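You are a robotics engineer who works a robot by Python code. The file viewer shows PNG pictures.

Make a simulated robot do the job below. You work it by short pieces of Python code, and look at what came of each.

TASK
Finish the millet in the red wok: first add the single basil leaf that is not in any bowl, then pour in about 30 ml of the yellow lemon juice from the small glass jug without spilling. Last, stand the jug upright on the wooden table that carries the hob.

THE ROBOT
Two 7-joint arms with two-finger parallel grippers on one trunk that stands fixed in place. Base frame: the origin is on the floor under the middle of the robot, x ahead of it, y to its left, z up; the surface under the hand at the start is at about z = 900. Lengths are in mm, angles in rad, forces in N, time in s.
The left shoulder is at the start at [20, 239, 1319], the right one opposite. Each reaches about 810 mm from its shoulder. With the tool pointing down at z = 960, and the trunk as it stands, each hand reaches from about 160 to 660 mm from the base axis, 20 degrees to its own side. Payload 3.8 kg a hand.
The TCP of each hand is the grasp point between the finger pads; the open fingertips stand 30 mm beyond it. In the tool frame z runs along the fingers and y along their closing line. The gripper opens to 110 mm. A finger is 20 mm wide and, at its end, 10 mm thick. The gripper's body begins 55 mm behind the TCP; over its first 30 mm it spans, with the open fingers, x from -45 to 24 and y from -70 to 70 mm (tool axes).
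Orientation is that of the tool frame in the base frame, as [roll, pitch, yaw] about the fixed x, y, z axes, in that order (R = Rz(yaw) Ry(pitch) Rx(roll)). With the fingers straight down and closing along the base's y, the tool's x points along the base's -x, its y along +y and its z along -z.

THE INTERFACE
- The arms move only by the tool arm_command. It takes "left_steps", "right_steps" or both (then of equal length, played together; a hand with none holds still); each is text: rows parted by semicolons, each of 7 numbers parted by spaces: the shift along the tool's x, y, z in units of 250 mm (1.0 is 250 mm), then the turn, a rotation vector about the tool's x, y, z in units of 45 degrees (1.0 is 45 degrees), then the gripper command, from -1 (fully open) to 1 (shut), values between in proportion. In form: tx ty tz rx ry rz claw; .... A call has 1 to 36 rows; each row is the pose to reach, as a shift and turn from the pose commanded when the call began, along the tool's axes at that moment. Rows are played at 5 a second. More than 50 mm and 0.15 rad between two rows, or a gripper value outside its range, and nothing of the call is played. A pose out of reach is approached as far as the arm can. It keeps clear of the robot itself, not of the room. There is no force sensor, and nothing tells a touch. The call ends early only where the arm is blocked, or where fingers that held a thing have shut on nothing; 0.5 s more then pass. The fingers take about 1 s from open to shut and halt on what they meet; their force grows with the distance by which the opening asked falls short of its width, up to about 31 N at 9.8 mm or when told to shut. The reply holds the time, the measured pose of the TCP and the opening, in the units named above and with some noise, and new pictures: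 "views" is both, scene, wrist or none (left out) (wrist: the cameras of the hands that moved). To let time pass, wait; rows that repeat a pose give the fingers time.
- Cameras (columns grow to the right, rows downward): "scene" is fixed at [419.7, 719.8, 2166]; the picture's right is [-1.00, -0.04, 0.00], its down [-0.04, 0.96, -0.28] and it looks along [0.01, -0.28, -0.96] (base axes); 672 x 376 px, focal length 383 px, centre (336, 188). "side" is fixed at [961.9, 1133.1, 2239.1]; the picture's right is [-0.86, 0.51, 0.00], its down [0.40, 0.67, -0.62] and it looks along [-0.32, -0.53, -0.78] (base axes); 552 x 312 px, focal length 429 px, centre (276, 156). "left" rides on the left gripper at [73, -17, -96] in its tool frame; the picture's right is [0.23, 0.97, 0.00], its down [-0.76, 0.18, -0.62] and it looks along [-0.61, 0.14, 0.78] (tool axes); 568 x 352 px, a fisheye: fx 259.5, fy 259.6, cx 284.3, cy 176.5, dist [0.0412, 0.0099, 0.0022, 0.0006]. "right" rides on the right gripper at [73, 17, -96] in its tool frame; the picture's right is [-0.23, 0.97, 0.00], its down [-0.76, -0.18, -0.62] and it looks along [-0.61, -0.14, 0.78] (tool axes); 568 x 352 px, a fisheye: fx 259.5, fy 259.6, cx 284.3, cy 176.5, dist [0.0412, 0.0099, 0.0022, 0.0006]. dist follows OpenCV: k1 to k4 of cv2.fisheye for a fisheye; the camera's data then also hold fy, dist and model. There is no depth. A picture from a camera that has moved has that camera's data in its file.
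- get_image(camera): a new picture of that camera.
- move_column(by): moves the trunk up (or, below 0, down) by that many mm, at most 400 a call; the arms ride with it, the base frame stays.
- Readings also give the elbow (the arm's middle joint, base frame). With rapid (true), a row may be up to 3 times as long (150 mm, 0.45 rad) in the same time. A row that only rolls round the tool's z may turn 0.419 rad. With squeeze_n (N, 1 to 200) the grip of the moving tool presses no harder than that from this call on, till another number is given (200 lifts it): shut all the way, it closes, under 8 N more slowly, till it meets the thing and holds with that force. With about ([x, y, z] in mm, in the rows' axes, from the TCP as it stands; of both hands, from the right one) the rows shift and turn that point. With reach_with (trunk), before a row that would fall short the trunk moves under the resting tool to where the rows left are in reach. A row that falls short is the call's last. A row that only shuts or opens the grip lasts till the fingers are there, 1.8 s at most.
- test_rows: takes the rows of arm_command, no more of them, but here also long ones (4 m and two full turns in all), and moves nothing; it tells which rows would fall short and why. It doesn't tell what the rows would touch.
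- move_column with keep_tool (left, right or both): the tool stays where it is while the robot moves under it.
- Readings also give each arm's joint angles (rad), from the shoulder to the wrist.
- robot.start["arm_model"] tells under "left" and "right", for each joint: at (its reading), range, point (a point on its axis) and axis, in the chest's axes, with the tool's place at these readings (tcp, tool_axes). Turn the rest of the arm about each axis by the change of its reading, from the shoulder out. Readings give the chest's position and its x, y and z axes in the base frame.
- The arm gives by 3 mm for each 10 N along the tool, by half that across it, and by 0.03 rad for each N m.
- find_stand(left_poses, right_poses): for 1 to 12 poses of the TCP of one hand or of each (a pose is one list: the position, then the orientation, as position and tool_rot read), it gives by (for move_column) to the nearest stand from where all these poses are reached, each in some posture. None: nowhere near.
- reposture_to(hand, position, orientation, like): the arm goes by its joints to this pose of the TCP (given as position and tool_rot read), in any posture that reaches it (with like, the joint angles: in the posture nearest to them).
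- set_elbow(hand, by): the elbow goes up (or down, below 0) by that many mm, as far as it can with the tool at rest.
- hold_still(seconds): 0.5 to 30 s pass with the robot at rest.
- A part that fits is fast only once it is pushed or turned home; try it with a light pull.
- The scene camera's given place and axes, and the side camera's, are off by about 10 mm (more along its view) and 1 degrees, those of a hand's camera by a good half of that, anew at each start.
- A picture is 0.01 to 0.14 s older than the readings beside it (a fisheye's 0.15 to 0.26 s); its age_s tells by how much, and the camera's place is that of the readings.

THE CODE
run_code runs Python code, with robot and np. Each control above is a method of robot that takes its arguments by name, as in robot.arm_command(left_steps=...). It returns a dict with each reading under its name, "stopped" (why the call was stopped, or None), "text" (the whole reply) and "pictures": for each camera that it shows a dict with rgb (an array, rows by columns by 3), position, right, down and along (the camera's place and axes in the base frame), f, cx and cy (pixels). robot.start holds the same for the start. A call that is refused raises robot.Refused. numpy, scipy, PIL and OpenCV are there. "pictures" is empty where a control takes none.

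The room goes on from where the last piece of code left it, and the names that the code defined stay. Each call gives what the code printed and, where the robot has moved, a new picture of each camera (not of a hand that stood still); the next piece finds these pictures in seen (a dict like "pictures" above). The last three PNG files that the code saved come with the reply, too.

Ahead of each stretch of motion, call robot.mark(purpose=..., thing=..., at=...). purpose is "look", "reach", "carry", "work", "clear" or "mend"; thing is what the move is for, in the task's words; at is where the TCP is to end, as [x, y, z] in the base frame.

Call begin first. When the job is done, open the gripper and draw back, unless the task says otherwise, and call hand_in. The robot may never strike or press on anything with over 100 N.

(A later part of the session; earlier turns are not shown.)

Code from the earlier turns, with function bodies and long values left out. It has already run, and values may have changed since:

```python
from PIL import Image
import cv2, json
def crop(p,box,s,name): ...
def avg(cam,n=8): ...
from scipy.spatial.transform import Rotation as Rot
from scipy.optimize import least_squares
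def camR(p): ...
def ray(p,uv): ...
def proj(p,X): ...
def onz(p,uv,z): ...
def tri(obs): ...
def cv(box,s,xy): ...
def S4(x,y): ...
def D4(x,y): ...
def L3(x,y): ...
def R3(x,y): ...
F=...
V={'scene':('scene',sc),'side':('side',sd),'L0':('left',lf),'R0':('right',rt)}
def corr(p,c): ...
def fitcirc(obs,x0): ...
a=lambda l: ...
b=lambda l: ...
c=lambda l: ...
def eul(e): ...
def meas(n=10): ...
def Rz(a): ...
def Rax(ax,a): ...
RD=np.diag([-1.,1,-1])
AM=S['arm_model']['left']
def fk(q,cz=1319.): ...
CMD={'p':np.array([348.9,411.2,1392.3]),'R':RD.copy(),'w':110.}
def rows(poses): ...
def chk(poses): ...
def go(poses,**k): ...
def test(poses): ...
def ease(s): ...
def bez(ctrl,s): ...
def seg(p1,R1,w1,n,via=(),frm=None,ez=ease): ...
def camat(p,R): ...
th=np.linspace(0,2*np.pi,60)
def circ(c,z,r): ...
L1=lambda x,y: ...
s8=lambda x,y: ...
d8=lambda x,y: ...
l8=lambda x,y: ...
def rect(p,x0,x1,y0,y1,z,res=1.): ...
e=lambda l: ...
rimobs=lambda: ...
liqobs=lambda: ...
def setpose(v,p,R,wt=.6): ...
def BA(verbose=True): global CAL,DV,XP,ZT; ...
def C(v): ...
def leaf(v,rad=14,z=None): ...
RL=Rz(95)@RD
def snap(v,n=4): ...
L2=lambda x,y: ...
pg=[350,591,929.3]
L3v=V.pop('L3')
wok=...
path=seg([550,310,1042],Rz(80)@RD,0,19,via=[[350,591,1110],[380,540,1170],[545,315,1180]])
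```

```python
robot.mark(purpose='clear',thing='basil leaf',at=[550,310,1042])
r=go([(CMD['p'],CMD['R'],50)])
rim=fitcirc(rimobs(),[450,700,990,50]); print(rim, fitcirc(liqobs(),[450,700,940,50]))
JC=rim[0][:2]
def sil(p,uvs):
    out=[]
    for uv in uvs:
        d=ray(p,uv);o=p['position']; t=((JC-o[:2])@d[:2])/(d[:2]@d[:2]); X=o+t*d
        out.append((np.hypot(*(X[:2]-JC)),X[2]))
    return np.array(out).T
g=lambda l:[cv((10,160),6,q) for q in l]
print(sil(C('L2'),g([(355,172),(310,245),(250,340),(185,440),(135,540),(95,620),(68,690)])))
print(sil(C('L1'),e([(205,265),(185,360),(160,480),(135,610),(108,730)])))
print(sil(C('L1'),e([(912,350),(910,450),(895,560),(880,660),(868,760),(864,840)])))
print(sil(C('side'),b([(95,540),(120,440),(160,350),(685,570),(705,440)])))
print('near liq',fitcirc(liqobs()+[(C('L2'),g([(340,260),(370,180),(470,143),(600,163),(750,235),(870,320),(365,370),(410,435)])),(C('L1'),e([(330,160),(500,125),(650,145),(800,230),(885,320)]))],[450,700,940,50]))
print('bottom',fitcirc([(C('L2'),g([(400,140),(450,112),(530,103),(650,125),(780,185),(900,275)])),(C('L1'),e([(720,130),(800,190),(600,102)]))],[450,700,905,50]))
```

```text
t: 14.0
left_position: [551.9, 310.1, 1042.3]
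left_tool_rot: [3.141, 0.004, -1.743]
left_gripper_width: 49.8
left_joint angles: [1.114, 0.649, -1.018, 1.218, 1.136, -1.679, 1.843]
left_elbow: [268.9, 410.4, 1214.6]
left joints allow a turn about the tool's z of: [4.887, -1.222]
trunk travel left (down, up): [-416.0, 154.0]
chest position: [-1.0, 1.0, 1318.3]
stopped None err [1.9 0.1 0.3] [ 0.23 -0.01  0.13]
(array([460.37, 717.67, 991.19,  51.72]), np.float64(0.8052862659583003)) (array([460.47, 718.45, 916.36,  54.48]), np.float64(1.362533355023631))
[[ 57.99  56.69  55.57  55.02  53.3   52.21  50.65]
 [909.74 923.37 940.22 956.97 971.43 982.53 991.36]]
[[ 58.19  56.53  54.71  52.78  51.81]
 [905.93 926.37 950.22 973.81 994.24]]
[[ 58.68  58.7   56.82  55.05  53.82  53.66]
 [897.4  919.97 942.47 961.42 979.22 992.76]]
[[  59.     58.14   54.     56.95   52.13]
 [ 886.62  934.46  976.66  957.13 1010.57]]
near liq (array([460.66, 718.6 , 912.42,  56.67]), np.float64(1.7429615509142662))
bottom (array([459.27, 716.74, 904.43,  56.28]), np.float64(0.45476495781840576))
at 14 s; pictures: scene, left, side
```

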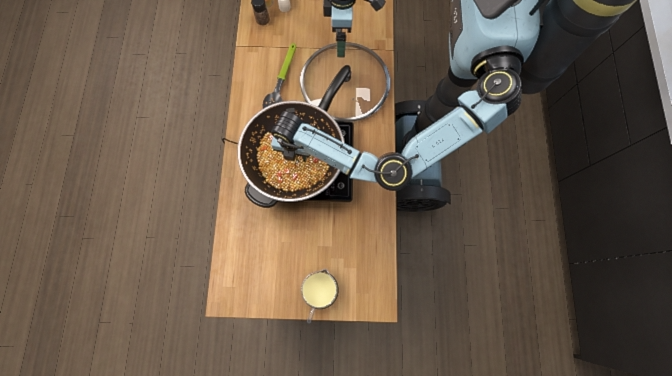

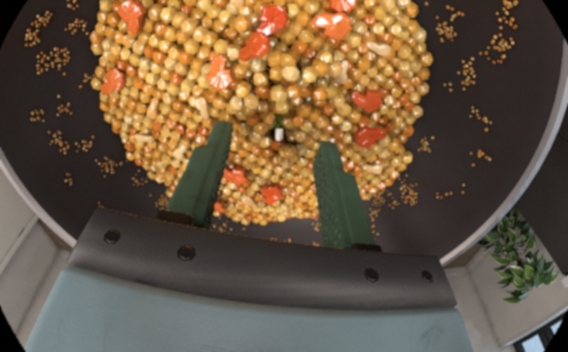

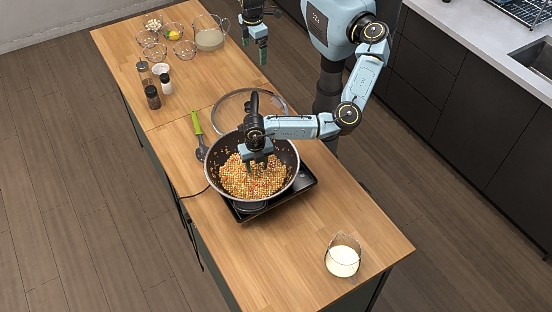

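```python
W1=avg('left',3); crop(W1,(190,0,390,200),5,'a.png')
```

```text
at 15 s; pictures: a.png
```

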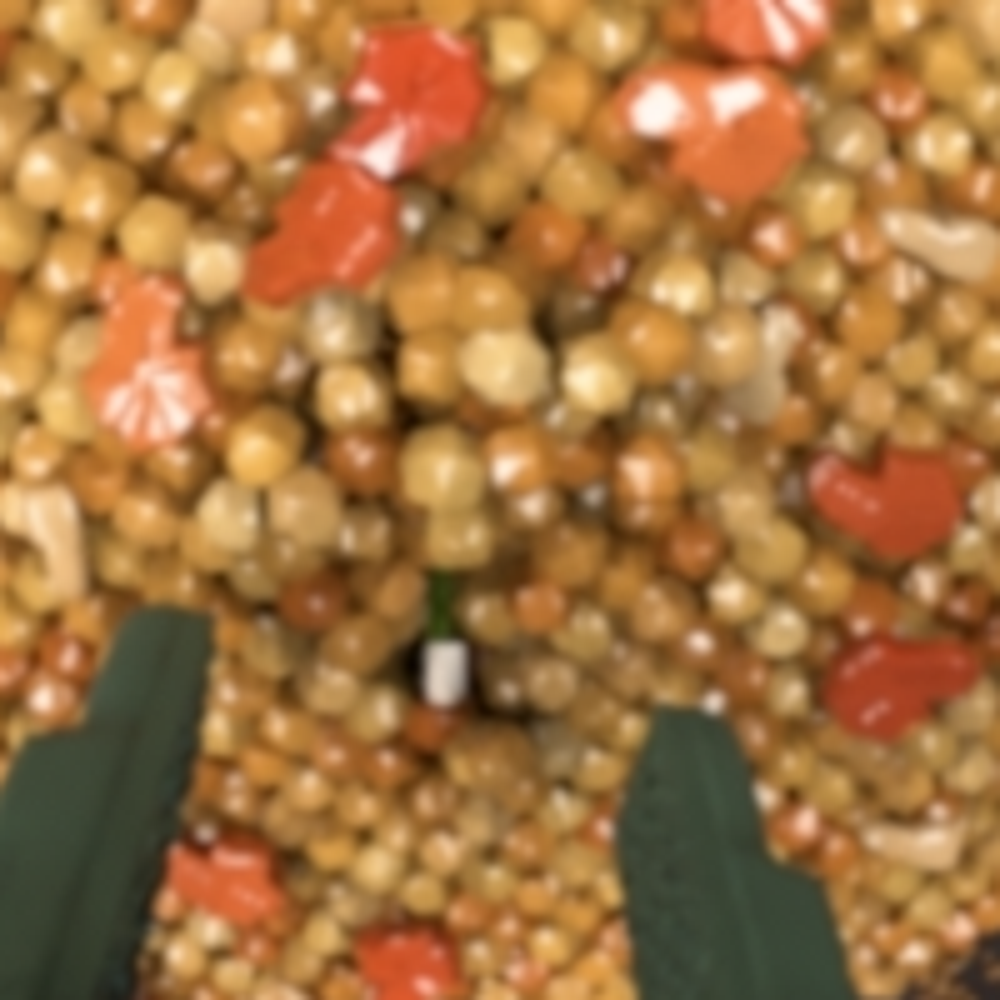

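```python
print('wok handle tip',tri([(C('scene'),S4(630,268)[1]),(C('side'),D4(300,88)[1]),(C('L0'),L3(200,143)[1]),(C('R0'),R3(703,148)[1])]))
ZUP=np.array([0,0,1.])
def grasp(psi,gam,depth,side=1,JC=JC,tap=3.7,rr=51.5,zr=991.):
    e_=np.array([np.cos(np.radians(psi)),np.sin(np.radians(psi)),0]); t=np.cross(ZUP,e_); a_=np.radians(tap); g_=np.radians(gam)
    d=np.sin(a_)*e_-np.cos(a_)*ZUP; z=np.cos(g_)*d-np.sin(g_)*t; x=-side*(np.cos(g_)*t+np.sin(g_)*d)
    R=np.array([x,np.cross(z,x),z]).T
    mid=np.r_[JC,zr]+rr*e_+d*depth/2
    return mid+z*(depth/2-30),R
lo,hi=np.array(AM['range']).T
def ik(p,R,q0,cz):
    def res(q):
        P_,R_,ps=fk(q,cz); return np.r_[(P_-p),200*Rot.from_matrix(R_@R.T).as_rotvec(),.5*(q-q0),.3*(q-(lo+hi)/2)/(hi-lo)]
    s=least_squares(res,np.clip(q0,lo+.02,hi-.02),bounds=(lo+.01,hi-.01)); return s.x,np.abs(s.fun[:6]).max()
for psi in (164,170,176):
  for gam in (8,11,14,17):
    p,R=grasp(psi,gam,45); w=p-190*R[:,2]
    print(psi,gam,p,w,[np.linalg.norm(w-[20,238.8,cz]).round() for cz in (1319,1239,1219)])
pG,RG=grasp(170,11,45)
print(RG,Rot.from_matrix(RG).as_euler('xyz'))
print(robot.find_stand(left_poses=[[*pG,*Rot.from_matrix(RG).as_euler('xyz')]])['text'])
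```

```text
wok handle tip (array([ 392.8 ,   16.19, 1070.81]), [array([ 0.5, -0. ]), array([-0.3,  0.4]), array([-0.9,  0.4]), array([ 0.7, -0.6])])
164 8 [409.64 731.13 975.96] [ 414.03  702.36 1163.72] [np.float64(628.0), np.float64(613.0), np.float64(611.0)]
164 11 [409.53 730.76 975.89] [ 411.11  692.59 1162.01] [np.float64(619.0), np.float64(604.0), np.float64(602.0)]
164 14 [409.42 730.39 975.81] [ 408.19  682.92 1159.78] [np.float64(611.0), np.float64(595.0), np.float64(593.0)]
164 17 [409.31 730.03 975.7 ] [ 405.27  673.4  1157.02] [np.float64(603.0), np.float64(587.0), np.float64(584.0)]
170 8 [408.52 725.75 975.96] [ 415.88  697.6  1163.72] [np.float64(626.0), np.float64(611.0), np.float64(609.0)]
170 11 [408.44 725.37 975.89] [ 414.    687.58 1162.01] [np.float64(617.0), np.float64(602.0), np.float64(600.0)]
170 14 [408.37 724.99 975.81] [ 412.11  677.66 1159.78] [np.float64(610.0), np.float64(594.0), np.float64(591.0)]
170 17 [408.3  724.62 975.7 ] [ 410.2   667.88 1157.02] [np.float64(602.0), np.float64(586.0), np.float64(583.0)]
176 8 [407.95 720.29 975.96] [ 418.22  693.06 1163.72] [np.float64(624.0), np.float64(609.0), np.float64(607.0)]
176 11 [407.92 719.9  975.89] [ 417.4   682.89 1162.01] [np.float64(616.0), np.float64(601.0), np.float64(599.0)]
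176 14 [407.89 719.52 975.81] [ 416.55  672.83 1159.78] [np.float64(609.0), np.float64(593.0), np.float64(591.0)]
176 17 [407.86 719.14 975.7 ] [ 415.68  662.91 1157.02] [np.float64(602.0), np.float64(586.0), np.float64(583.0)]
[[ 0.18  0.98 -0.03]
 [ 0.96 -0.17  0.2 ]
 [ 0.19 -0.06 -0.98]] [-3.08 -0.19  1.38]
by: None
at 15 s; pictures: scene, side
```

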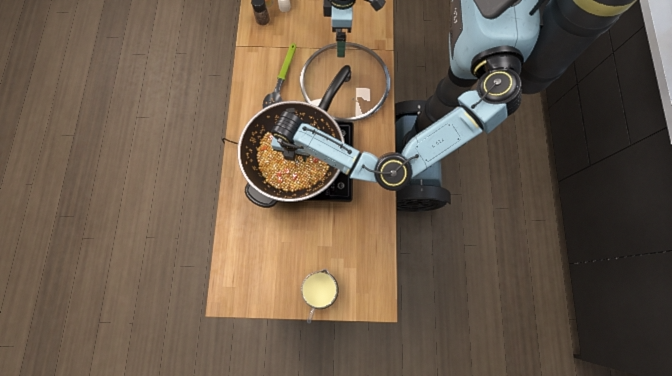

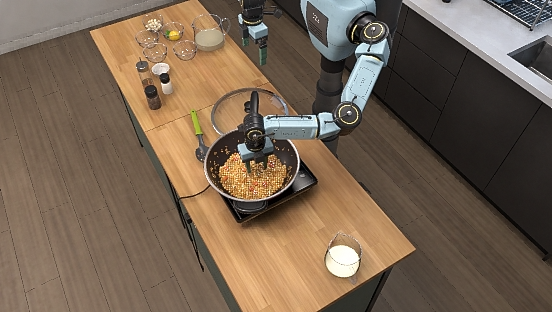

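```python
def yawseg(p1,R1,w1,n,yaw,via=(),frm=None,ez=ease,ezr=None):
    # rotation: yaw about base z plus the remaining small turn
    p0,R0,w0=frm if frm else (CMD['p'],CMD['R'],CMD['w'])
    rest=Rot.from_matrix((Rz(yaw)@R0).T@R1).as_rotvec(); out=[]
    for i in range(1,n+1):
        s=ez(i/n); sr=(ezr or ez)(i/n)
        out.append((bez([p0,*via,p1],s),Rz(yaw*sr)@R0@Rot.from_rotvec(rest*sr).as_matrix(),w0+(w1-w0)*s))
    return out
def rows(poses):
    out=[];prev=np.zeros(3)
    for p,R,w in poses:
        t=CMD['R'].T@(np.array(p)-CMD['p'])/250; rv=Rot.from_matrix(CMD['R'].T@R).as_rotvec(); n=np.linalg.norm(rv)
        if n>1e-6:
            alt=rv*(1-2*np.pi/n)
            if np.linalg.norm(alt-prev)<np.linalg.norm(rv-prev): rv=alt
        prev=rv
        out.append(' '.join('%.5f'%v for v in [*t,*(rv/(np.pi/4)),np.clip(1-w/55,-1,1)]))
    return '; '.join(out)
for side in (1,-1):
  for gam in (8,11,14,17,20,25):
    p,R=grasp(170,gam,45,side)
    print(side,gam,robot.find_stand(left_poses=[[*p,*Rot.from_matrix(R).as_euler('xyz')]])['text'])
    path=yawseg(p+[0,0,120],R,40,12,-180 if side==1 else 0,via=[[500,350,1250],[400,600,1200]])
    print('   ',robot.test_rows(left_steps=rows(path))['text'])
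```

```text
1 8 by: None
    every row is in reach
1 11 by: None
    every row is in reach
1 14 by: -100.0
    every row is in reach
1 17 by: -100.0
    every row is in reach
1 20 by: -100.0
    every row is in reach
1 25 by: -100.0
    every row is in reach
-1 8 by: None
    every row is in reach
-1 11 by: None
    every row is in reach
-1 14 by: -100.0
    every row is in reach
-1 17 by: -100.0
    every row is in reach
-1 20 by: -100.0
    every row is in reach
-1 25 by: -100.0
    every row is in reach
at 15 s; pictures: scene, side
```

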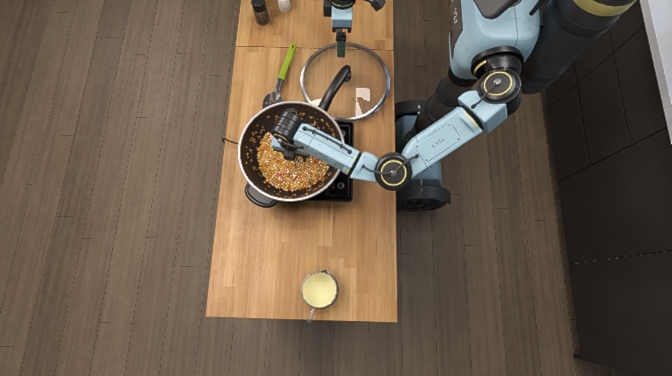

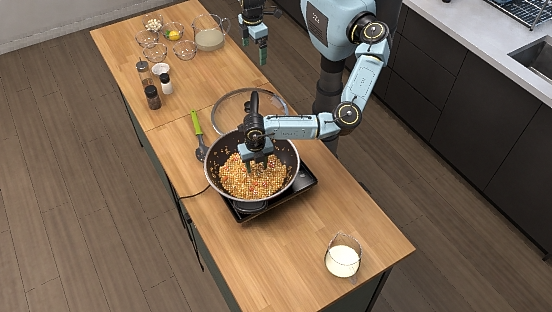

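```python
SA=254.
RJ0=Rz(SA); pJ0=np.r_[JC,899.5]   # jug frame: x toward spout, z up
def rin(z): return 55.8-(z-4.5)*0.066
gx,gz=np.meshgrid(np.arange(-60,60,.25)+.125,np.arange(4.5,91.5,.25)+.125)
gw=2*np.sqrt(np.clip(rin(gz)**2-gx**2,0,None))*.25*.25/1000
for tdeg in range(56,76,2):
    t=np.radians(tdeg); h=gz*np.cos(t)-gx*np.sin(t)
    print(tdeg,[gw[h<(zz*np.cos(t)-rin(zz)*np.sin(t))].sum().round() for zz in (65,75,91.5)])
pG,RG=grasp(170,12,45,1)
HJ_R=RG.T@RJ0; HJ_p=RG.T@(pJ0-pG)
LIP=np.array([63,0,91.5])
def jugpose(lip,yaw,tilt):
    RJ=Rz(yaw)@Rax([0,1,0],tilt); pJ=np.array(lip)-RJ@LIP
    R=RJ@HJ_R.T; return pJ-R@HJ_p,R,pJ,RJ
q=np.array(r['left_joint angles']); path=yawseg(pG+[0,0,160],RG,40,10,-180,via=[[530,330,1250],[400,600,1200]])+[(pG+[0,0,100],RG,40)]
lip0=pJ0+RJ0@LIP
for lip,yw,ti in [(lip0+[0,0,100],SA,0),([480,500,1170],235,0),([530,340,1170],210,10),([540,300,1130],205,35),([540,295,1090],205,55),([540,295,1075],205,66),([540,295,1075],205,74)]:
    p,R,_,_=jugpose(lip,yw,ti); path.append((p+[0,0,100],R,0))
for p,R,w in path:
    q,er=ik(p,R,q,1319); ps=fk(q,1319)[2]; print(p,q,round(er,2),ps[3],ps[5])
print(robot.test_rows(left_steps=rows(path))['text'])
ims=[]
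for ti in (0,50,66):
    p,R,pJ,RJ=jugpose([540,295,1075],205,ti); cam=corr(camat(p,R),CAL['left']); im=L3v[1]['rgb'].copy()
    t=np.radians(ti); h=gz*np.cos(t)-gx*np.sin(t); o=np.argsort(h.ravel()); lev=h.ravel()[o][np.searchsorted(np.cumsum(gw.ravel()[o]),125)]
    zz=np.full_like(th,20.)
    for i in range(20): zz=np.clip((lev+rin(zz)*np.cos(th)*np.sin(t))/np.cos(t),4.5,91.5)
    for Z,col in ((zz,(255,255,0)),(0*th+91.5,(255,0,0)),(0*th+4.5,(0,0,255))):
        X=np.stack([rin(Z)*np.cos(th),rin(Z)*np.sin(th),Z],-1)@RJ.T+pJ
        cv2.polylines(im,[proj(cam,X).astype(np.int32)],True,col,1)
    ims.append(im)
Image.fromarray(np.vstack(ims)).save('a.png')
```

```text
56 [np.float64(92.0), np.float64(132.0), np.float64(215.0)]
58 [np.float64(83.0), np.float64(120.0), np.float64(196.0)]
60 [np.float64(75.0), np.float64(108.0), np.float64(178.0)]
62 [np.float64(68.0), np.float64(98.0), np.float64(161.0)]
64 [np.float64(61.0), np.float64(88.0), np.float64(145.0)]
66 [np.float64(54.0), np.float64(79.0), np.float64(130.0)]
68 [np.float64(48.0), np.float64(70.0), np.float64(115.0)]
70 [np.float64(42.0), np.float64(61.0), np.float64(102.0)]
72 [np.float64(37.0), np.float64(54.0), np.float64(89.0)]
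74 [np.float64(32.0), np.float64(46.0), np.float64(77.0)]
[ 548.07  312.26 1058.87] [ 1.13  0.67 -1.01  1.25  1.16 -1.71  1.76] 0.0 [ 269.75  418.95 1219.06] [ 548.02  313.41 1248.87]
[ 540.47  323.91 1098.8 ] [ 1.19  0.72 -0.99  1.3   1.22 -1.78  1.53] 0.0 [ 265.94  432.54 1236.59] [ 541.33  328.13 1288.75]
[ 524.15  353.97 1143.13] [ 1.25  0.8  -0.97  1.34  1.31 -1.86  1.15] 0.0 [ 254.37  453.6  1257.78] [ 528.87  361.6  1332.92]
[ 498.83  406.83 1176.38] [ 1.3   0.91 -0.96  1.34  1.37 -1.95  0.64] 0.0 [ 232.79  479.11 1276.68] [ 510.99  414.94 1365.82]
[ 468.55  478.16 1190.98] [ 1.34  1.04 -1.    1.29  1.38 -2.    0.02] 0.0 [ 204.18  503.69 1291.96] [ 489.15  480.68 1379.85]
[ 440.15  556.4  1187.7 ] [ 1.36  1.14 -1.04  1.2   1.31 -1.98 -0.65] 0.0 [ 177.22  521.2  1300.26] [ 465.44  547.35 1375.79]
[ 419.83  627.8  1172.99] [ 1.36  1.21 -1.09  1.09  1.23 -1.88 -1.27] 0.0 [ 159.11  530.71 1303.06] [ 443.1   605.18 1360.2 ]
[ 410.    681.91 1155.14] [ 1.35  1.23 -1.12  0.96  1.17 -1.75 -1.76] 0.0 [ 152.72  533.61 1302.  ] [ 426.02  648.52 1341.5 ]
[ 408.03  714.39 1141.22] [ 1.33  1.22 -1.13  0.85  1.15 -1.64 -2.09] 0.0 [ 154.85  532.49 1299.63] [ 416.33  675.12 1326.93]
[ 408.42  725.24 1135.87] [ 1.33  1.21 -1.12  0.8   1.15 -1.6  -2.21] 0.0 [ 157.46  531.18 1298.18] [ 413.37  684.27 1321.33]
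[ 408.42  725.24 1075.87] [ 1.19  1.19 -1.12  0.77  1.2  -1.46 -2.19] 0.0 [ 158.61  528.33 1276.84] [ 413.37  684.27 1261.33]
[ 408.42  725.24 1175.87] [ 1.42  1.2  -1.09  0.78  1.08 -1.69 -2.24] 0.0 [ 162.38  529.46 1311.33] [ 413.37  684.27 1361.33]
[ 469.48  575.68 1254.87] [ 1.52  1.12 -1.06  1.2   1.14 -1.94 -2.13] 0.0 [ 185.56  516.96 1324.78] [ 460.82  535.33 1440.33]
[ 553.99  413.93 1264.82] [ 1.52  0.87 -1.1   1.4   1.08 -1.84 -2.15] 0.0 [ 247.7   468.93 1321.76] [ 501.7   365.2  1440.86]
[ 567.43  370.2  1249.7 ] [ 1.4   0.94 -1.15  1.77  0.73 -1.62 -1.92] 0.0 [ 231.06  483.07 1294.45] [ 449.57  297.53 1379.82]
[ 558.34  360.96 1227.16] [ 1.26  1.   -1.23  1.98  0.29 -1.53 -1.68] 0.0 [ 210.67  495.3  1267.34] [ 407.67  272.99 1302.4 ]
[ 551.17  357.62 1219.97] [ 1.18  1.02 -1.29  2.04  0.02 -1.52 -1.56] 0.0 [ 202.77  497.74 1252.96] [ 390.38  264.93 1260.67]
[ 545.18  354.82 1224.62] [ 1.14  1.02 -1.31  2.06 -0.17 -1.54 -1.5 ] 0.0 [ 199.28  498.08 1245.21] [ 380.88  260.5  1239.2 ]
every row is in reach
at 15 s; pictures: scene, side, a.png
```

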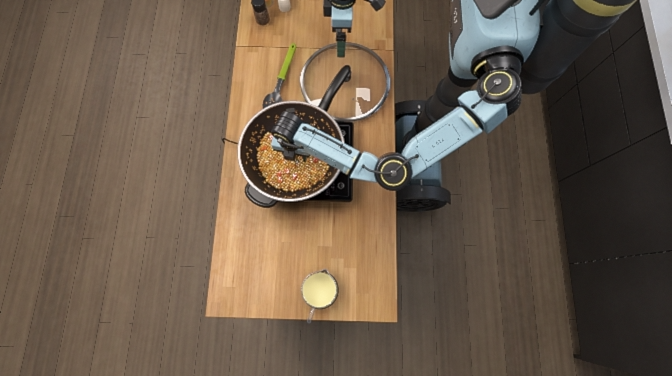

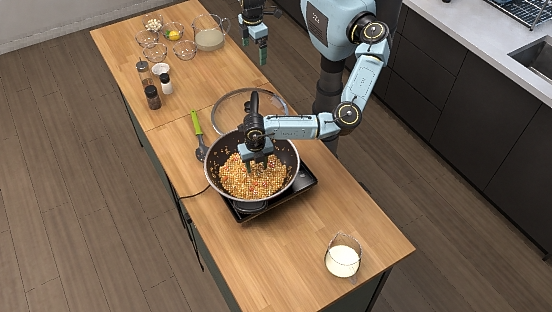

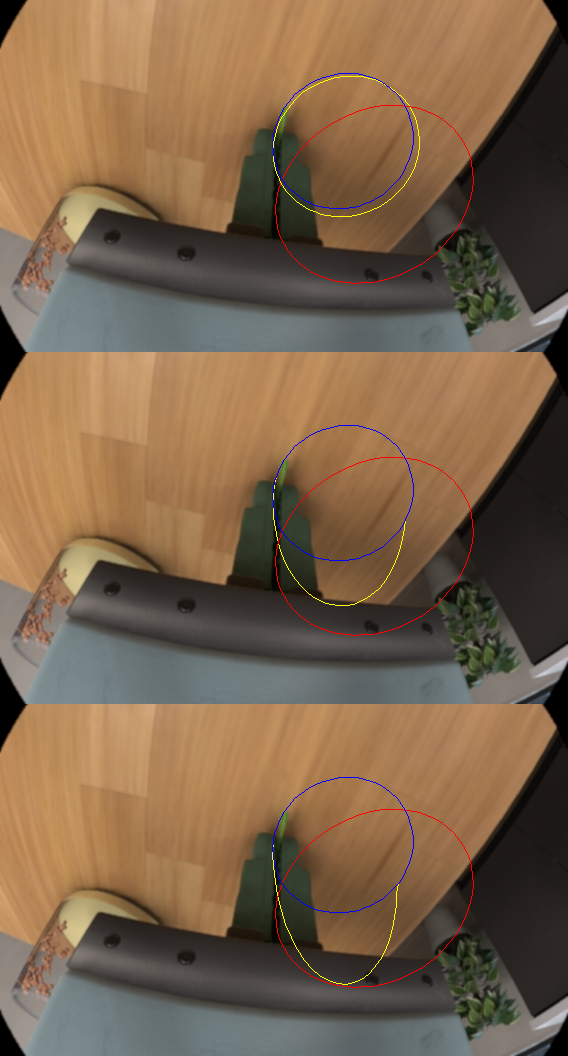

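```python
def trap(s,a=.2):
    v=1/(1-a)
    return v*s*s/(2*a) if s<a else (1-v*(1-s)**2/(2*a) if s>1-a else v*(s-a/2))
def yawseg(p1,R1,w1,n,yaw,via=(),frm=None,ez=ease,ezr=trap):
    p0,R0,w0=frm if frm else (CMD['p'],CMD['R'],CMD['w'])
    rest=Rot.from_matrix(R1@(Rz(yaw)@R0).T).as_rotvec(); out=[]
    for i in range(1,n+1):
        s=ez(i/n); sr=ezr(i/n)
        out.append((bez([p0,*via,p1],s),Rot.from_rotvec(rest*sr).as_matrix()@Rz(yaw*sr)@R0,w0+(w1-w0)*s))
    return out
pH=pG+[1.5,0,162]
path=yawseg(pH,RG,40,28,-180,via=[[550,312,1190],[480,480,1170],[415,690,1140]],ez=lambda s:trap(s,.15))
for p,_,_ in path[::2]: print(p,np.hypot(*(p[:2]-wok[:2])).round())
t_=robot.test_rows(left_steps=rows(path))['text']; print(chk(path),t_)
if 'every row' in t_:
    robot.mark(purpose='reach',thing='small glass jug',at=list(pG))
    r=go(path); snap('L4'); crop(V['L4'][1],(220,20,420,200),6,'a.png')
```

```text
[ 549.99  310.06 1044.94] 15.0
[ 549.18  312.33 1066.66] 17.0
[ 544.3   324.84 1100.29] 30.0
[ 534.78  349.37 1126.46] 56.0
[ 521.87  383.29 1143.46] 92.0
[ 506.56  424.52 1153.12] 136.0
[ 489.84  470.85 1157.13] 185.0
[ 472.65  519.96 1157.01] 237.0
[ 455.91  569.43 1154.17] 289.0
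[ 440.53  616.71 1149.85] 339.0
[ 427.39  659.17 1145.17] 383.0
[ 417.33  694.05 1141.09] 419.0
[ 411.54  716.85 1138.58] 443.0
[ 410.03  724.51 1137.91] 451.0
(np.float64(26.27905470985806), 0.14089073293863755, 28) every row is in reach
t: 20.5
left_position: [409.1, 726.1, 1137.8]
left_tool_rot: [-3.078, -0.207, 1.383]
left_gripper_width: 40.6
left_joint angles: [1.391, 1.215, -1.21, 0.791, 1.187, -1.592, -2.206]
left_elbow: [156.8, 530.3, 1300.0]
left joints allow a turn about the tool's z of: [0.698, -5.236]
trunk travel left (down, up): [-416.0, 154.0]
chest position: [0.8, 0.5, 1316.0]
stopped None err [-0.82  0.86 -0.07] [-0.14 -0.11 -0.  ]
cam-cmd [-2.57 -1.14 -0.31] [-0.14 -0.14  0.15]
at 21 s; pictures: scene, left, side, a.png
```

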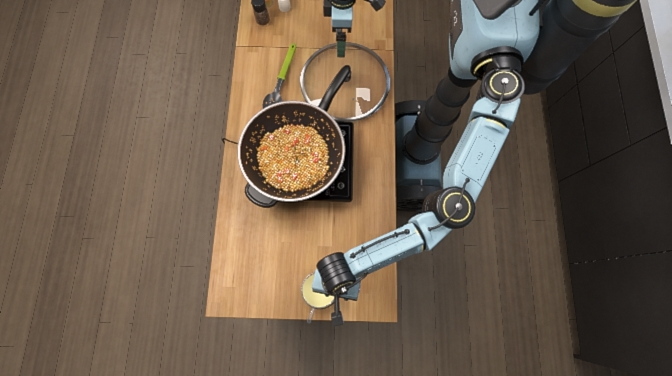

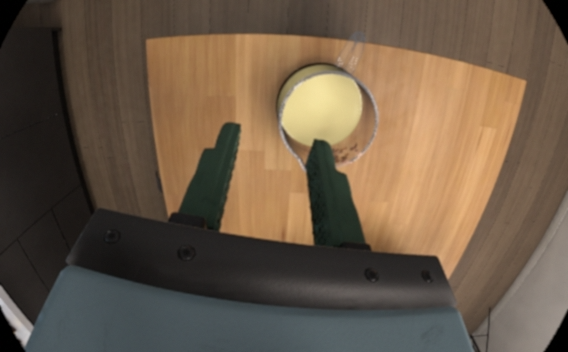

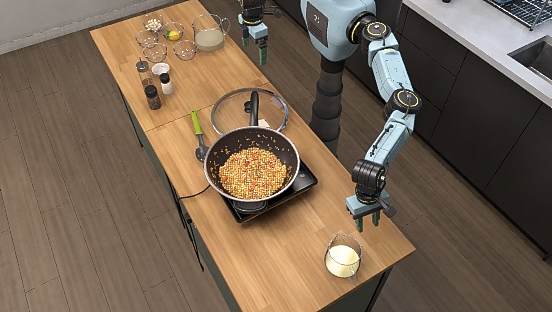

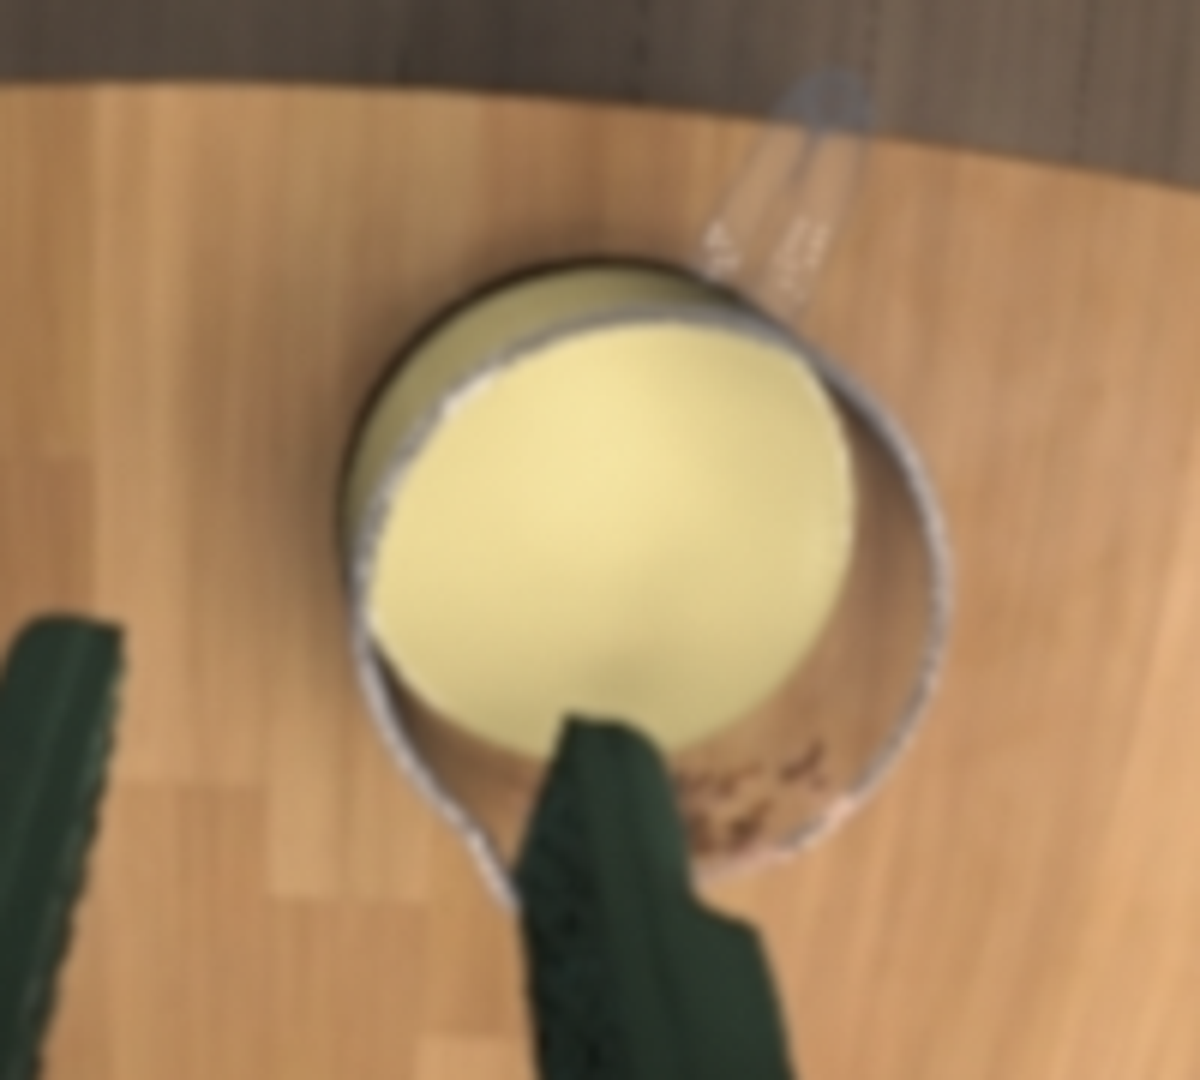

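```python
setpose('L4',(np.array(r['left_position'])+CMD['p'])/2,eul(r['left_tool_rot']))
L4=lambda x,y:('L4',cv((220,20),6,(x,y)))
print({k:proj(C('L4'),XP[k]) for k in ['c1','c2','p1','p4','p6']})
robot.mark(purpose='reach',thing='small glass jug',at=list(pG))
r=robot.move_column(by=-95); print(r['text'])
CMD['p']=CMD['p']+[0,0,-95]
snap('L5'); crop(V['L5'][1],(230,10,460,240),5,'a.png')
crop(V['L4'][1],(130,20,540,230),4,'b.png');crop(V['L5'][1],(60,40,568,260),3,'c.png')
```

```text
{'c1': array([144.77,  39.3 ]), 'c2': array([527.58,  79.73]), 'p1': array([290.17, 192.45]), 'p4': array([264.5 , 169.22]), 'p6': array([236.44, 149.8 ])}
t: 22.2
left_position: [407.6, 724.6, 1044.8]
left_tool_rot: [-3.081, -0.208, 1.387]
left_gripper_width: 40.6
left_joint angles: [1.372, 1.213, -1.192, 0.789, 1.182, -1.585, -2.204]
left_elbow: [153.8, 531.0, 1207.2]
right_position: [414.8, 72.6, 1238.7]
right_tool_rot: [3.141, 0.001, 3.14]
right_gripper_width: 110.1
right_joint angles: [1.895, -0.047, -1.347, 1.216, -1.326, 1.869, -1.805]
right_elbow: [321.7, -193.7, 1332.5]
trunk travel left (down, up): [-321.0, 249.0]
chest position: [1.4, 0.1, 1225.3]
chest axes: [[1.0, 0.0, 0.0001], [0.0, 1.0, 0.0001], [-0.0001, -0.0001, 1.0]]
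cam-cmd [-2.67 -0.14 -0.21] [-0.12 -0.16  0.11]
at 22 s; pictures: scene, right, left, side, a.png, b.png, c.png
```

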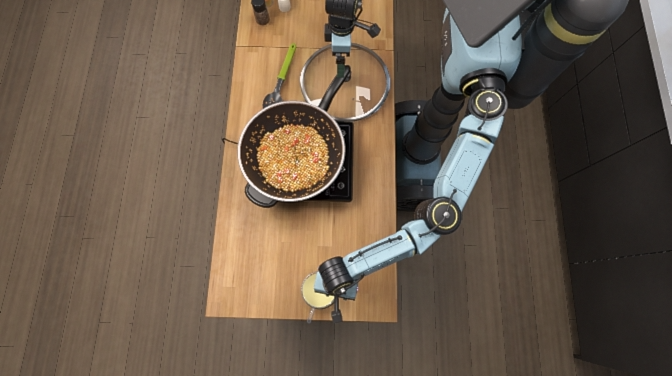

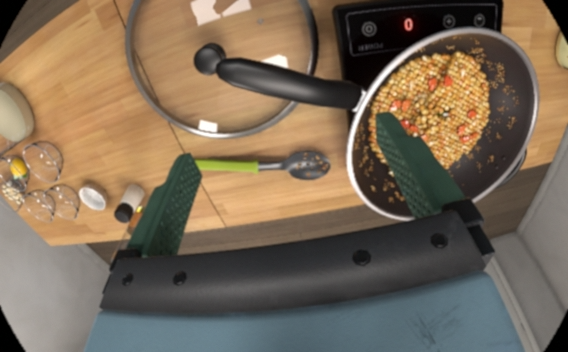

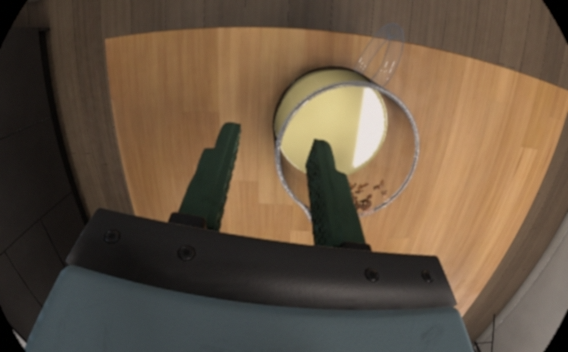

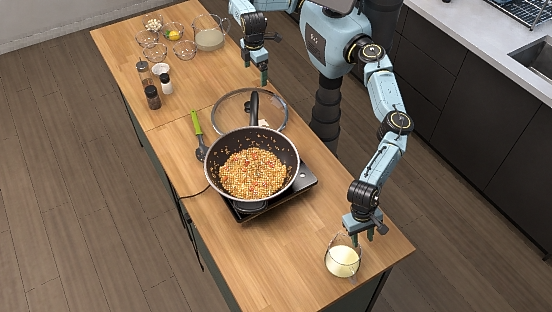

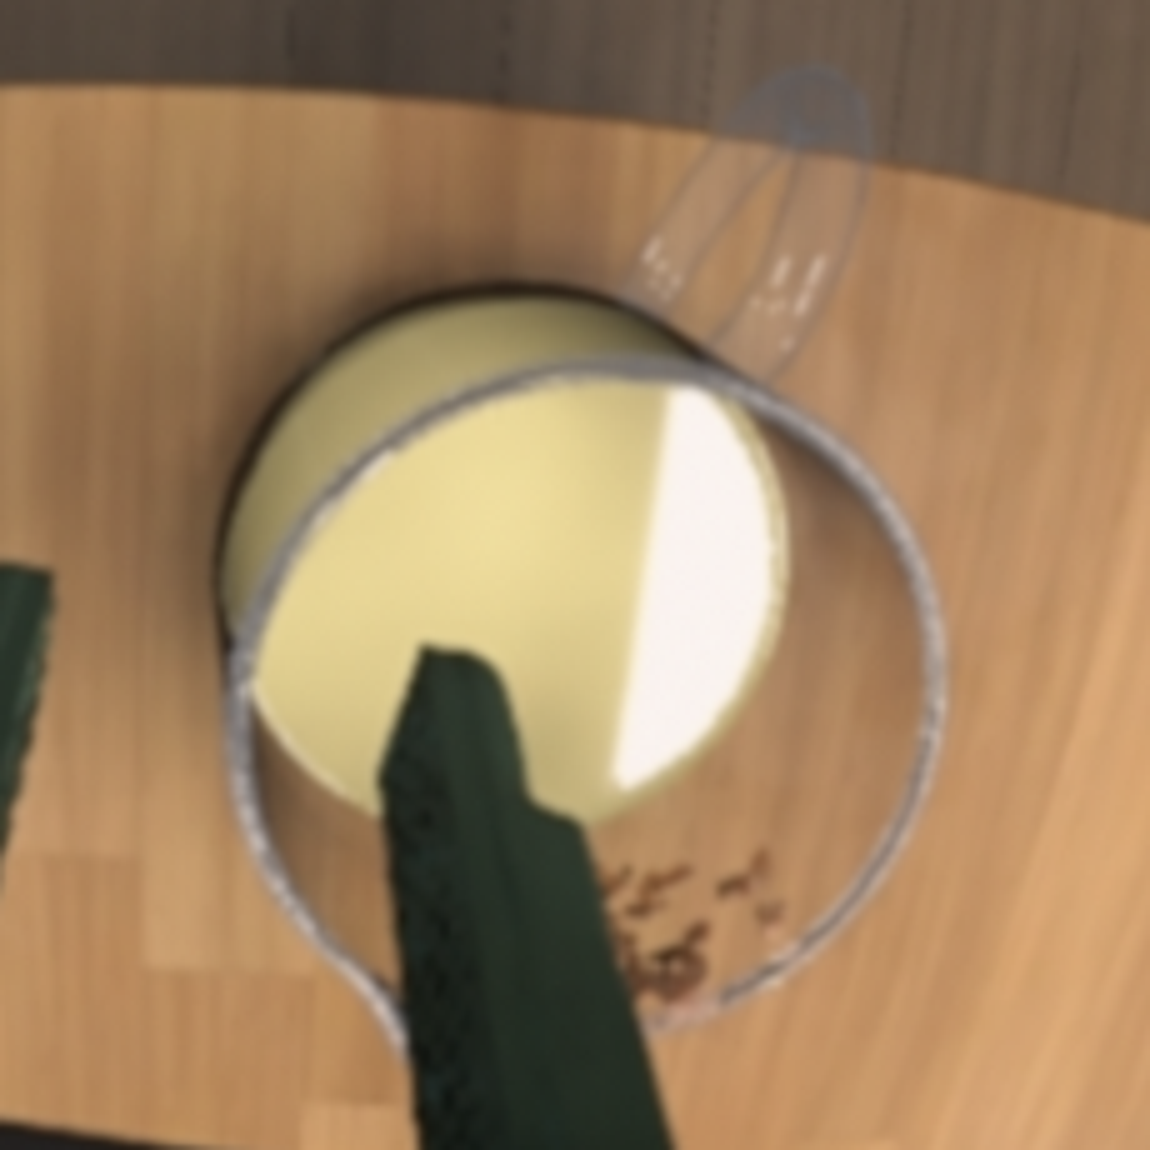

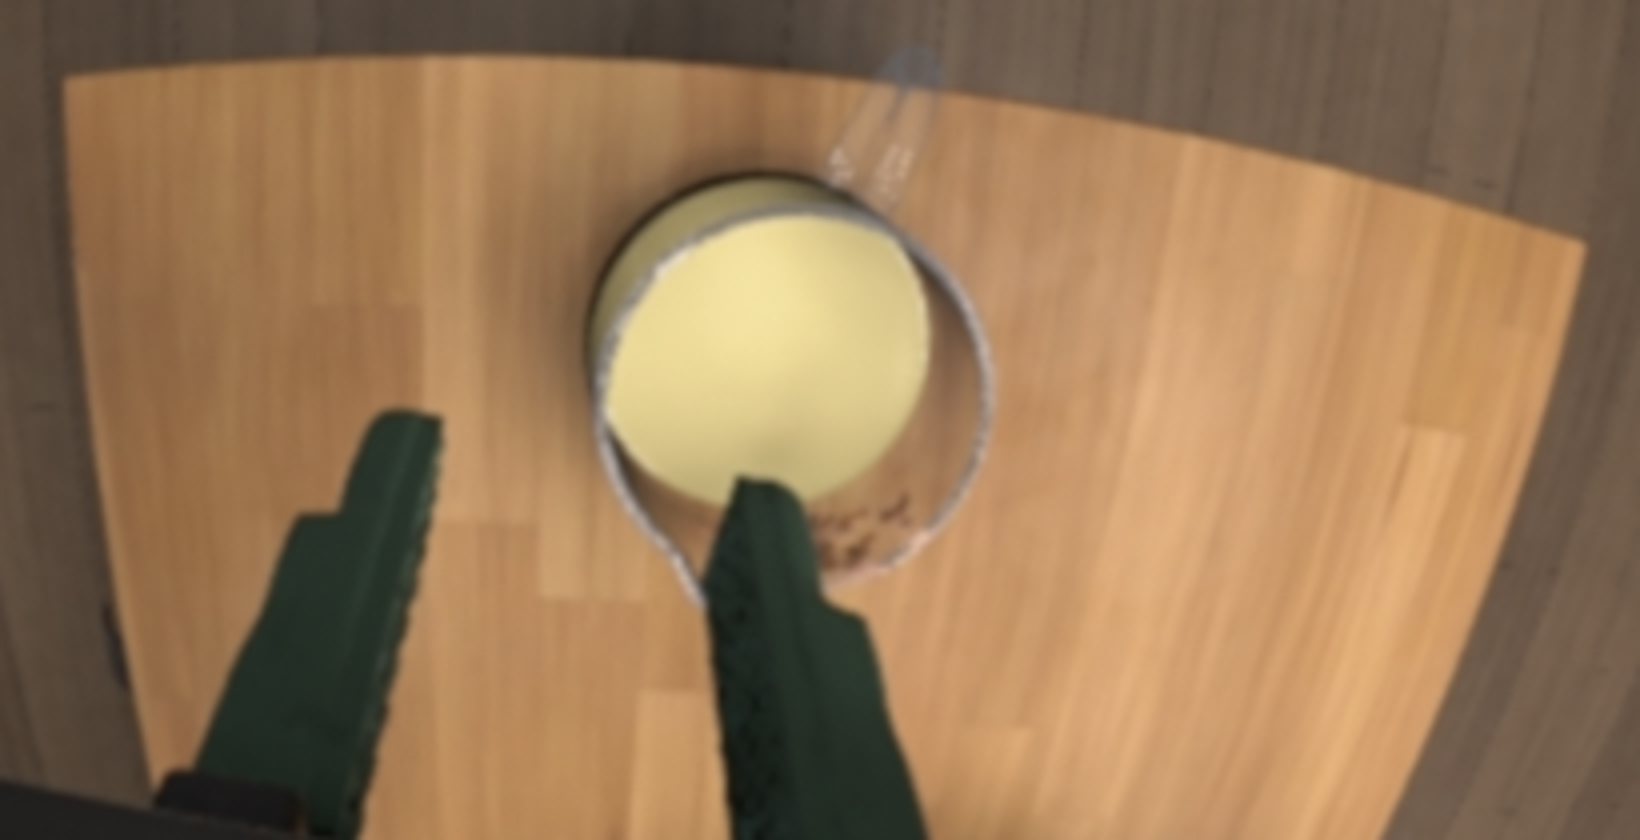

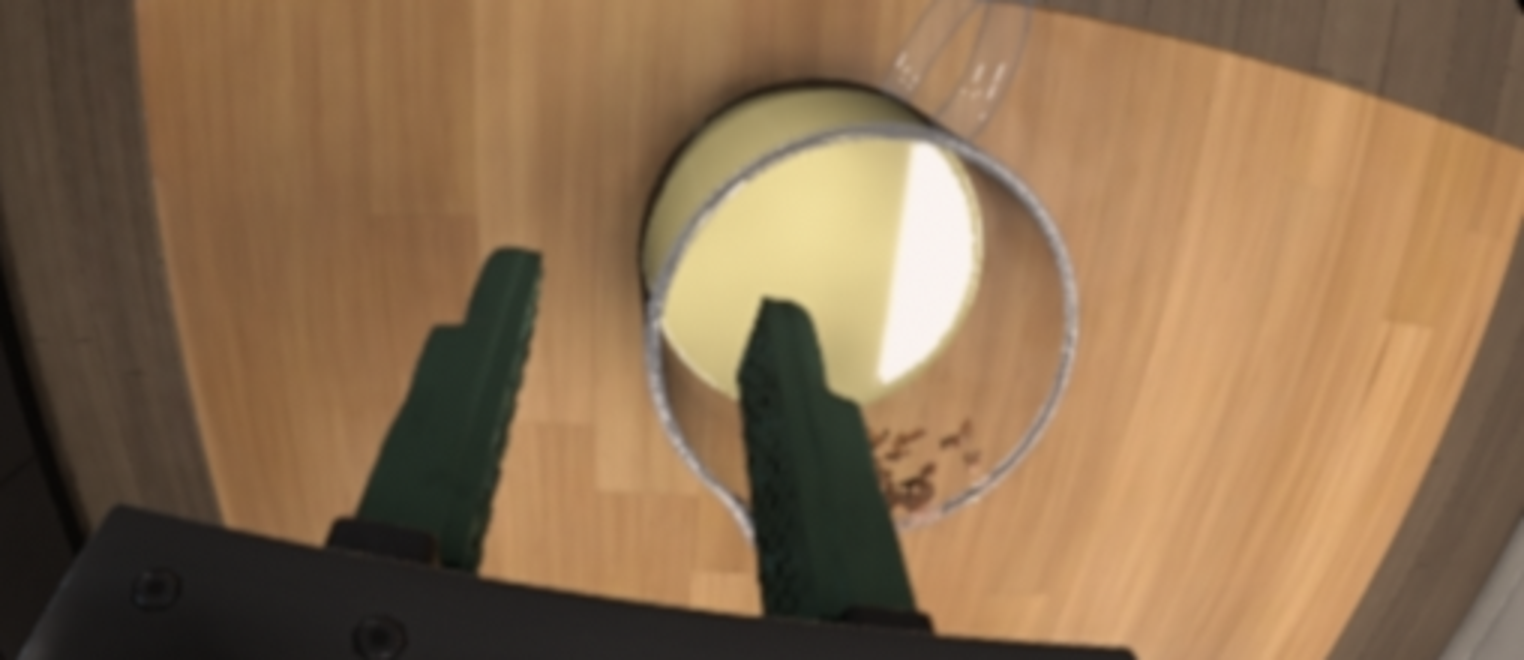

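```python
setpose('L5',[408.5,725.3,1043.6],Rot.from_matrix([eul(r['left_tool_rot']),CMD['R']]).mean().as_matrix())
b4=lambda x,y:('L4',cv((130,20),4,(x,y))); L5=lambda x,y:('L5',cv((230,10),5,(x,y)))
F['c1'][1]+=[b4(63,78),('L5',np.array([105.,39.5]))];F['c2'][1].append(b4(1587,243))
F['p1'][1]+=[L4(418,1037),L5(300,1102)];F['p4'][1]+=[L4(270,897),L5(148,968)];F['p2'][1]+=[]
F['p5']=(1,[L4(270,786),L5(140,860),L1(530,602)])
F['p7']=(1,[b4(1466,434),('L5',cv((60,40),3,(1432,328)))])
BA(False)
h4=lambda l:[L4(*q)[1] for q in l]; h5=lambda l:[L5(*q)[1] for q in l]
rimobs2=lambda:rimobs()+[(C('L4'),h4([(360,600),(395,475),(500,367),(660,313),(800,350),(900,445),(944,590),(910,730),(830,825),(385,720)])),(C('L5'),h5([(238,700),(275,570),(400,437),(600,366),(780,410),(890,530),(935,690),(890,855),(770,978),(262,860)]))]
rim=fitcirc(rimobs2(),[450,700,990,50]);print(rim, fitcirc(rimobs2()[2:],[450,700,990,50]))
for o in rimobs2():
    X=onz(o[0],np.array(o[1]),rim[0][2]); s=least_squares(lambda x:np.hypot(X[:,0]-x[0],X[:,1]-x[1])-x[2],[460,717,51]); print(s.x,s.fun.std())
liqobs2=lambda:liqobs()[2:]+[(C('L2'),g([(340,260),(365,370),(410,435)])),(C('L4'),h4([(400,670),(500,745),(720,738),(810,645),(856,510),(825,390),(600,270),(450,318),(360,450)])),(C('L5'),h5([(280,735),(350,803),(620,815),(730,720),(790,550),(760,440),(520,297),(350,345),(240,500)]))]
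print('liq',fitcirc(liqobs2(),[450,700,940,50]))
for o in liqobs2()[-2:]:
    X=onz(o[0],np.array(o[1]),918); s=least_squares(lambda x:np.hypot(X[:,0]-x[0],X[:,1]-x[1])-x[2],[460,717,51]); print(s.x,s.fun.std())
print(XP['spout'], onz(C('L5'),np.array(h5([(815,62)])),965))
```

```text
Traceback (most recent call last):
  File "code25", line 4, in <module>
    F['c1'][1]+=[b4(63,78),('L5',np.array([105.,39.5]))];F['c2'][1].append(b4(1587,243))
    ~~~~~~~^^^
TypeError: 'tuple' object does not support item assignment
at 22 s; pictures: none, as the robot has not moved
```

```python
print([v for v,_ in F['c1'][1]])
F['c2'][1].append(b4(1587,243))
F['p1'][1].extend([L4(418,1037),L5(300,1102)]);F['p4'][1].extend([L4(270,897),L5(148,968)])
F['p5']=(1,[L4(270,786),L5(140,860),L1(530,602)])
F['p7']=(1,[b4(1466,434),('L5',cv((60,40),3,(1432,328)))])
BA(False)
h4=lambda l:[L4(*q)[1] for q in l]; h5=lambda l:[L5(*q)[1] for q in l]
rimobs2=lambda:rimobs()+[(C('L4'),h4([(360,600),(395,475),(500,367),(660,313),(800,350),(900,445),(944,590),(910,730),(830,825),(385,720)])),(C('L5'),h5([(238,700),(275,570),(400,437),(600,366),(780,410),(890,530),(935,690),(890,855),(770,978),(262,860)]))]
rim=fitcirc(rimobs2(),[450,700,990,50]);print(rim, fitcirc(rimobs2()[2:],[450,700,990,50]))
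for o in rimobs2():
    X=onz(o[0],np.array(o[1]),rim[0][2]); s=least_squares(lambda x:np.hypot(X[:,0]-x[0],X[:,1]-x[1])-x[2],[460,717,51]); print(s.x,s.fun.std())
liqobs2=lambda:liqobs()[2:]+[(C('L2'),g([(340,260),(365,370),(410,435)])),(C('L4'),h4([(400,670),(500,745),(720,738),(810,645),(856,510),(825,390),(600,270),(450,318),(360,450)])),(C('L5'),h5([(280,735),(350,803),(620,815),(730,720),(790,550),(760,440),(520,297),(350,345),(240,500)]))]
print('liq',fitcirc(liqobs2(),[450,700,940,50]))
for o in liqobs2()[-2:]:
    X=onz(o[0],np.array(o[1]),918); s=least_squares(lambda x:np.hypot(X[:,0]-x[0],X[:,1]-x[1])-x[2],[460,717,51]); print(s.x,s.fun.std())
print(XP['spout'], onz(C('L5'),np.array(h5([(815,62)])),965))
```

```text
['scene', 'side', 'L0', 'L1', 'L4', 'L5']
scene [ 3.    4.45 -3.85] [-0.79  0.43  0.44]
side [-4.92 -1.18  3.92] [0.13 0.14 0.09]
left [ 4.8  -2.93 -5.03] [-0.42  0.15  0.14]
right [ 2.87 -1.93 -3.26] [-0.56  0.3   0.2 ]
L0 [0.19 0.2  0.19] [-0.05  0.02  0.01]
L1 [-0.   -0.17 -0.02] [ 0.02 -0.02  0.02]
L2 [ 0.34 -0.41  0.32] [0.03 0.02 0.02]
L4 [-0.08  0.12 -0.14] [-0.    0.02 -0.03]
L5 [ 0.21  0.16 -0.48] [-0.    0.   -0.02]
ZT 899.4926379432811 1.271833201083898 finger [-0.59  0.57 -0.16] [-0.06 -0.88 -0.05 -0.21 -0.93  0.32 -0.72  0.84 -0.16  0.4   0.59  0.12  0.03 -0.5 ] cost 50.812988032619664
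(array([460.18, 716.97, 991.47,  51.53]), np.float64(0.7162111593567796)) (array([460.07, 716.79, 991.41,  51.39]), np.float64(0.6441648547457907))
[460.15 716.66  51.83] 0.33227154973874873
[460.72 717.8   51.91] 0.5597867202854845
[460.19 716.6   51.49] 0.923833103507283
[460.18 716.93  51.31] 0.2932463263889833
[459.76 716.9   51.28] 0.43478227207546205
liq (array([460.5 , 717.86, 913.84,  56.04]), np.float64(1.127160584800552))
[459.86 717.93  55.4 ] 0.5752523410239
[459.4  718.65  54.95] 0.43638438417138714
[442.81 656.84 991.1 ] [[486.88 815.   965.  ]]
at 22 s; pictures: none, as the robot has not moved
```

```python
JC=np.array([460.1,716.9])
pG,RG=grasp(170,12,44,1,JC=JC,rr=51.4,zr=991.4); pGc=pG+[1.3,0,-.5]
path=seg(pGc,RG,22,6); path=path+[(pGc,RG,0)]
t_=robot.test_rows(left_steps=rows(path))['text']; print(pG,chk(path),t_)
if 'every row' in t_:
    robot.mark(purpose='reach',thing='small glass jug',at=list(pG))
    r=go(path,squeeze_n=200); snap('L6'); crop(V['L6'][1],(240,10,500,260),4,'a.png')
```

```text
[408.29 724.35 977.25] (np.float64(15.917752268021776), 9.181908449249204e-17, 7) every row is in reach
t: 24.2
left_position: [408.9, 726.9, 976.4]
left_tool_rot: [-3.075, -0.204, 1.384]
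left_gripper_width: 5.0
left_joint angles: [1.215, 1.185, -1.187, 0.744, 1.237, -1.44, -2.192]
left_elbow: [161.2, 527.5, 1186.8]
left joints allow a turn about the tool's z of: [0.698, -5.236]
trunk travel left (down, up): [-321.0, 249.0]
chest position: [1.5, 0.2, 1225.2]
stopped None err [-0.69  2.55 -0.35] [-0.28  0.09  0.09]
cam-cmd [-1.84  1.26 -1.3 ] [-0.21  0.1   0.23]
at 24 s; pictures: scene, left, side, a.png
```

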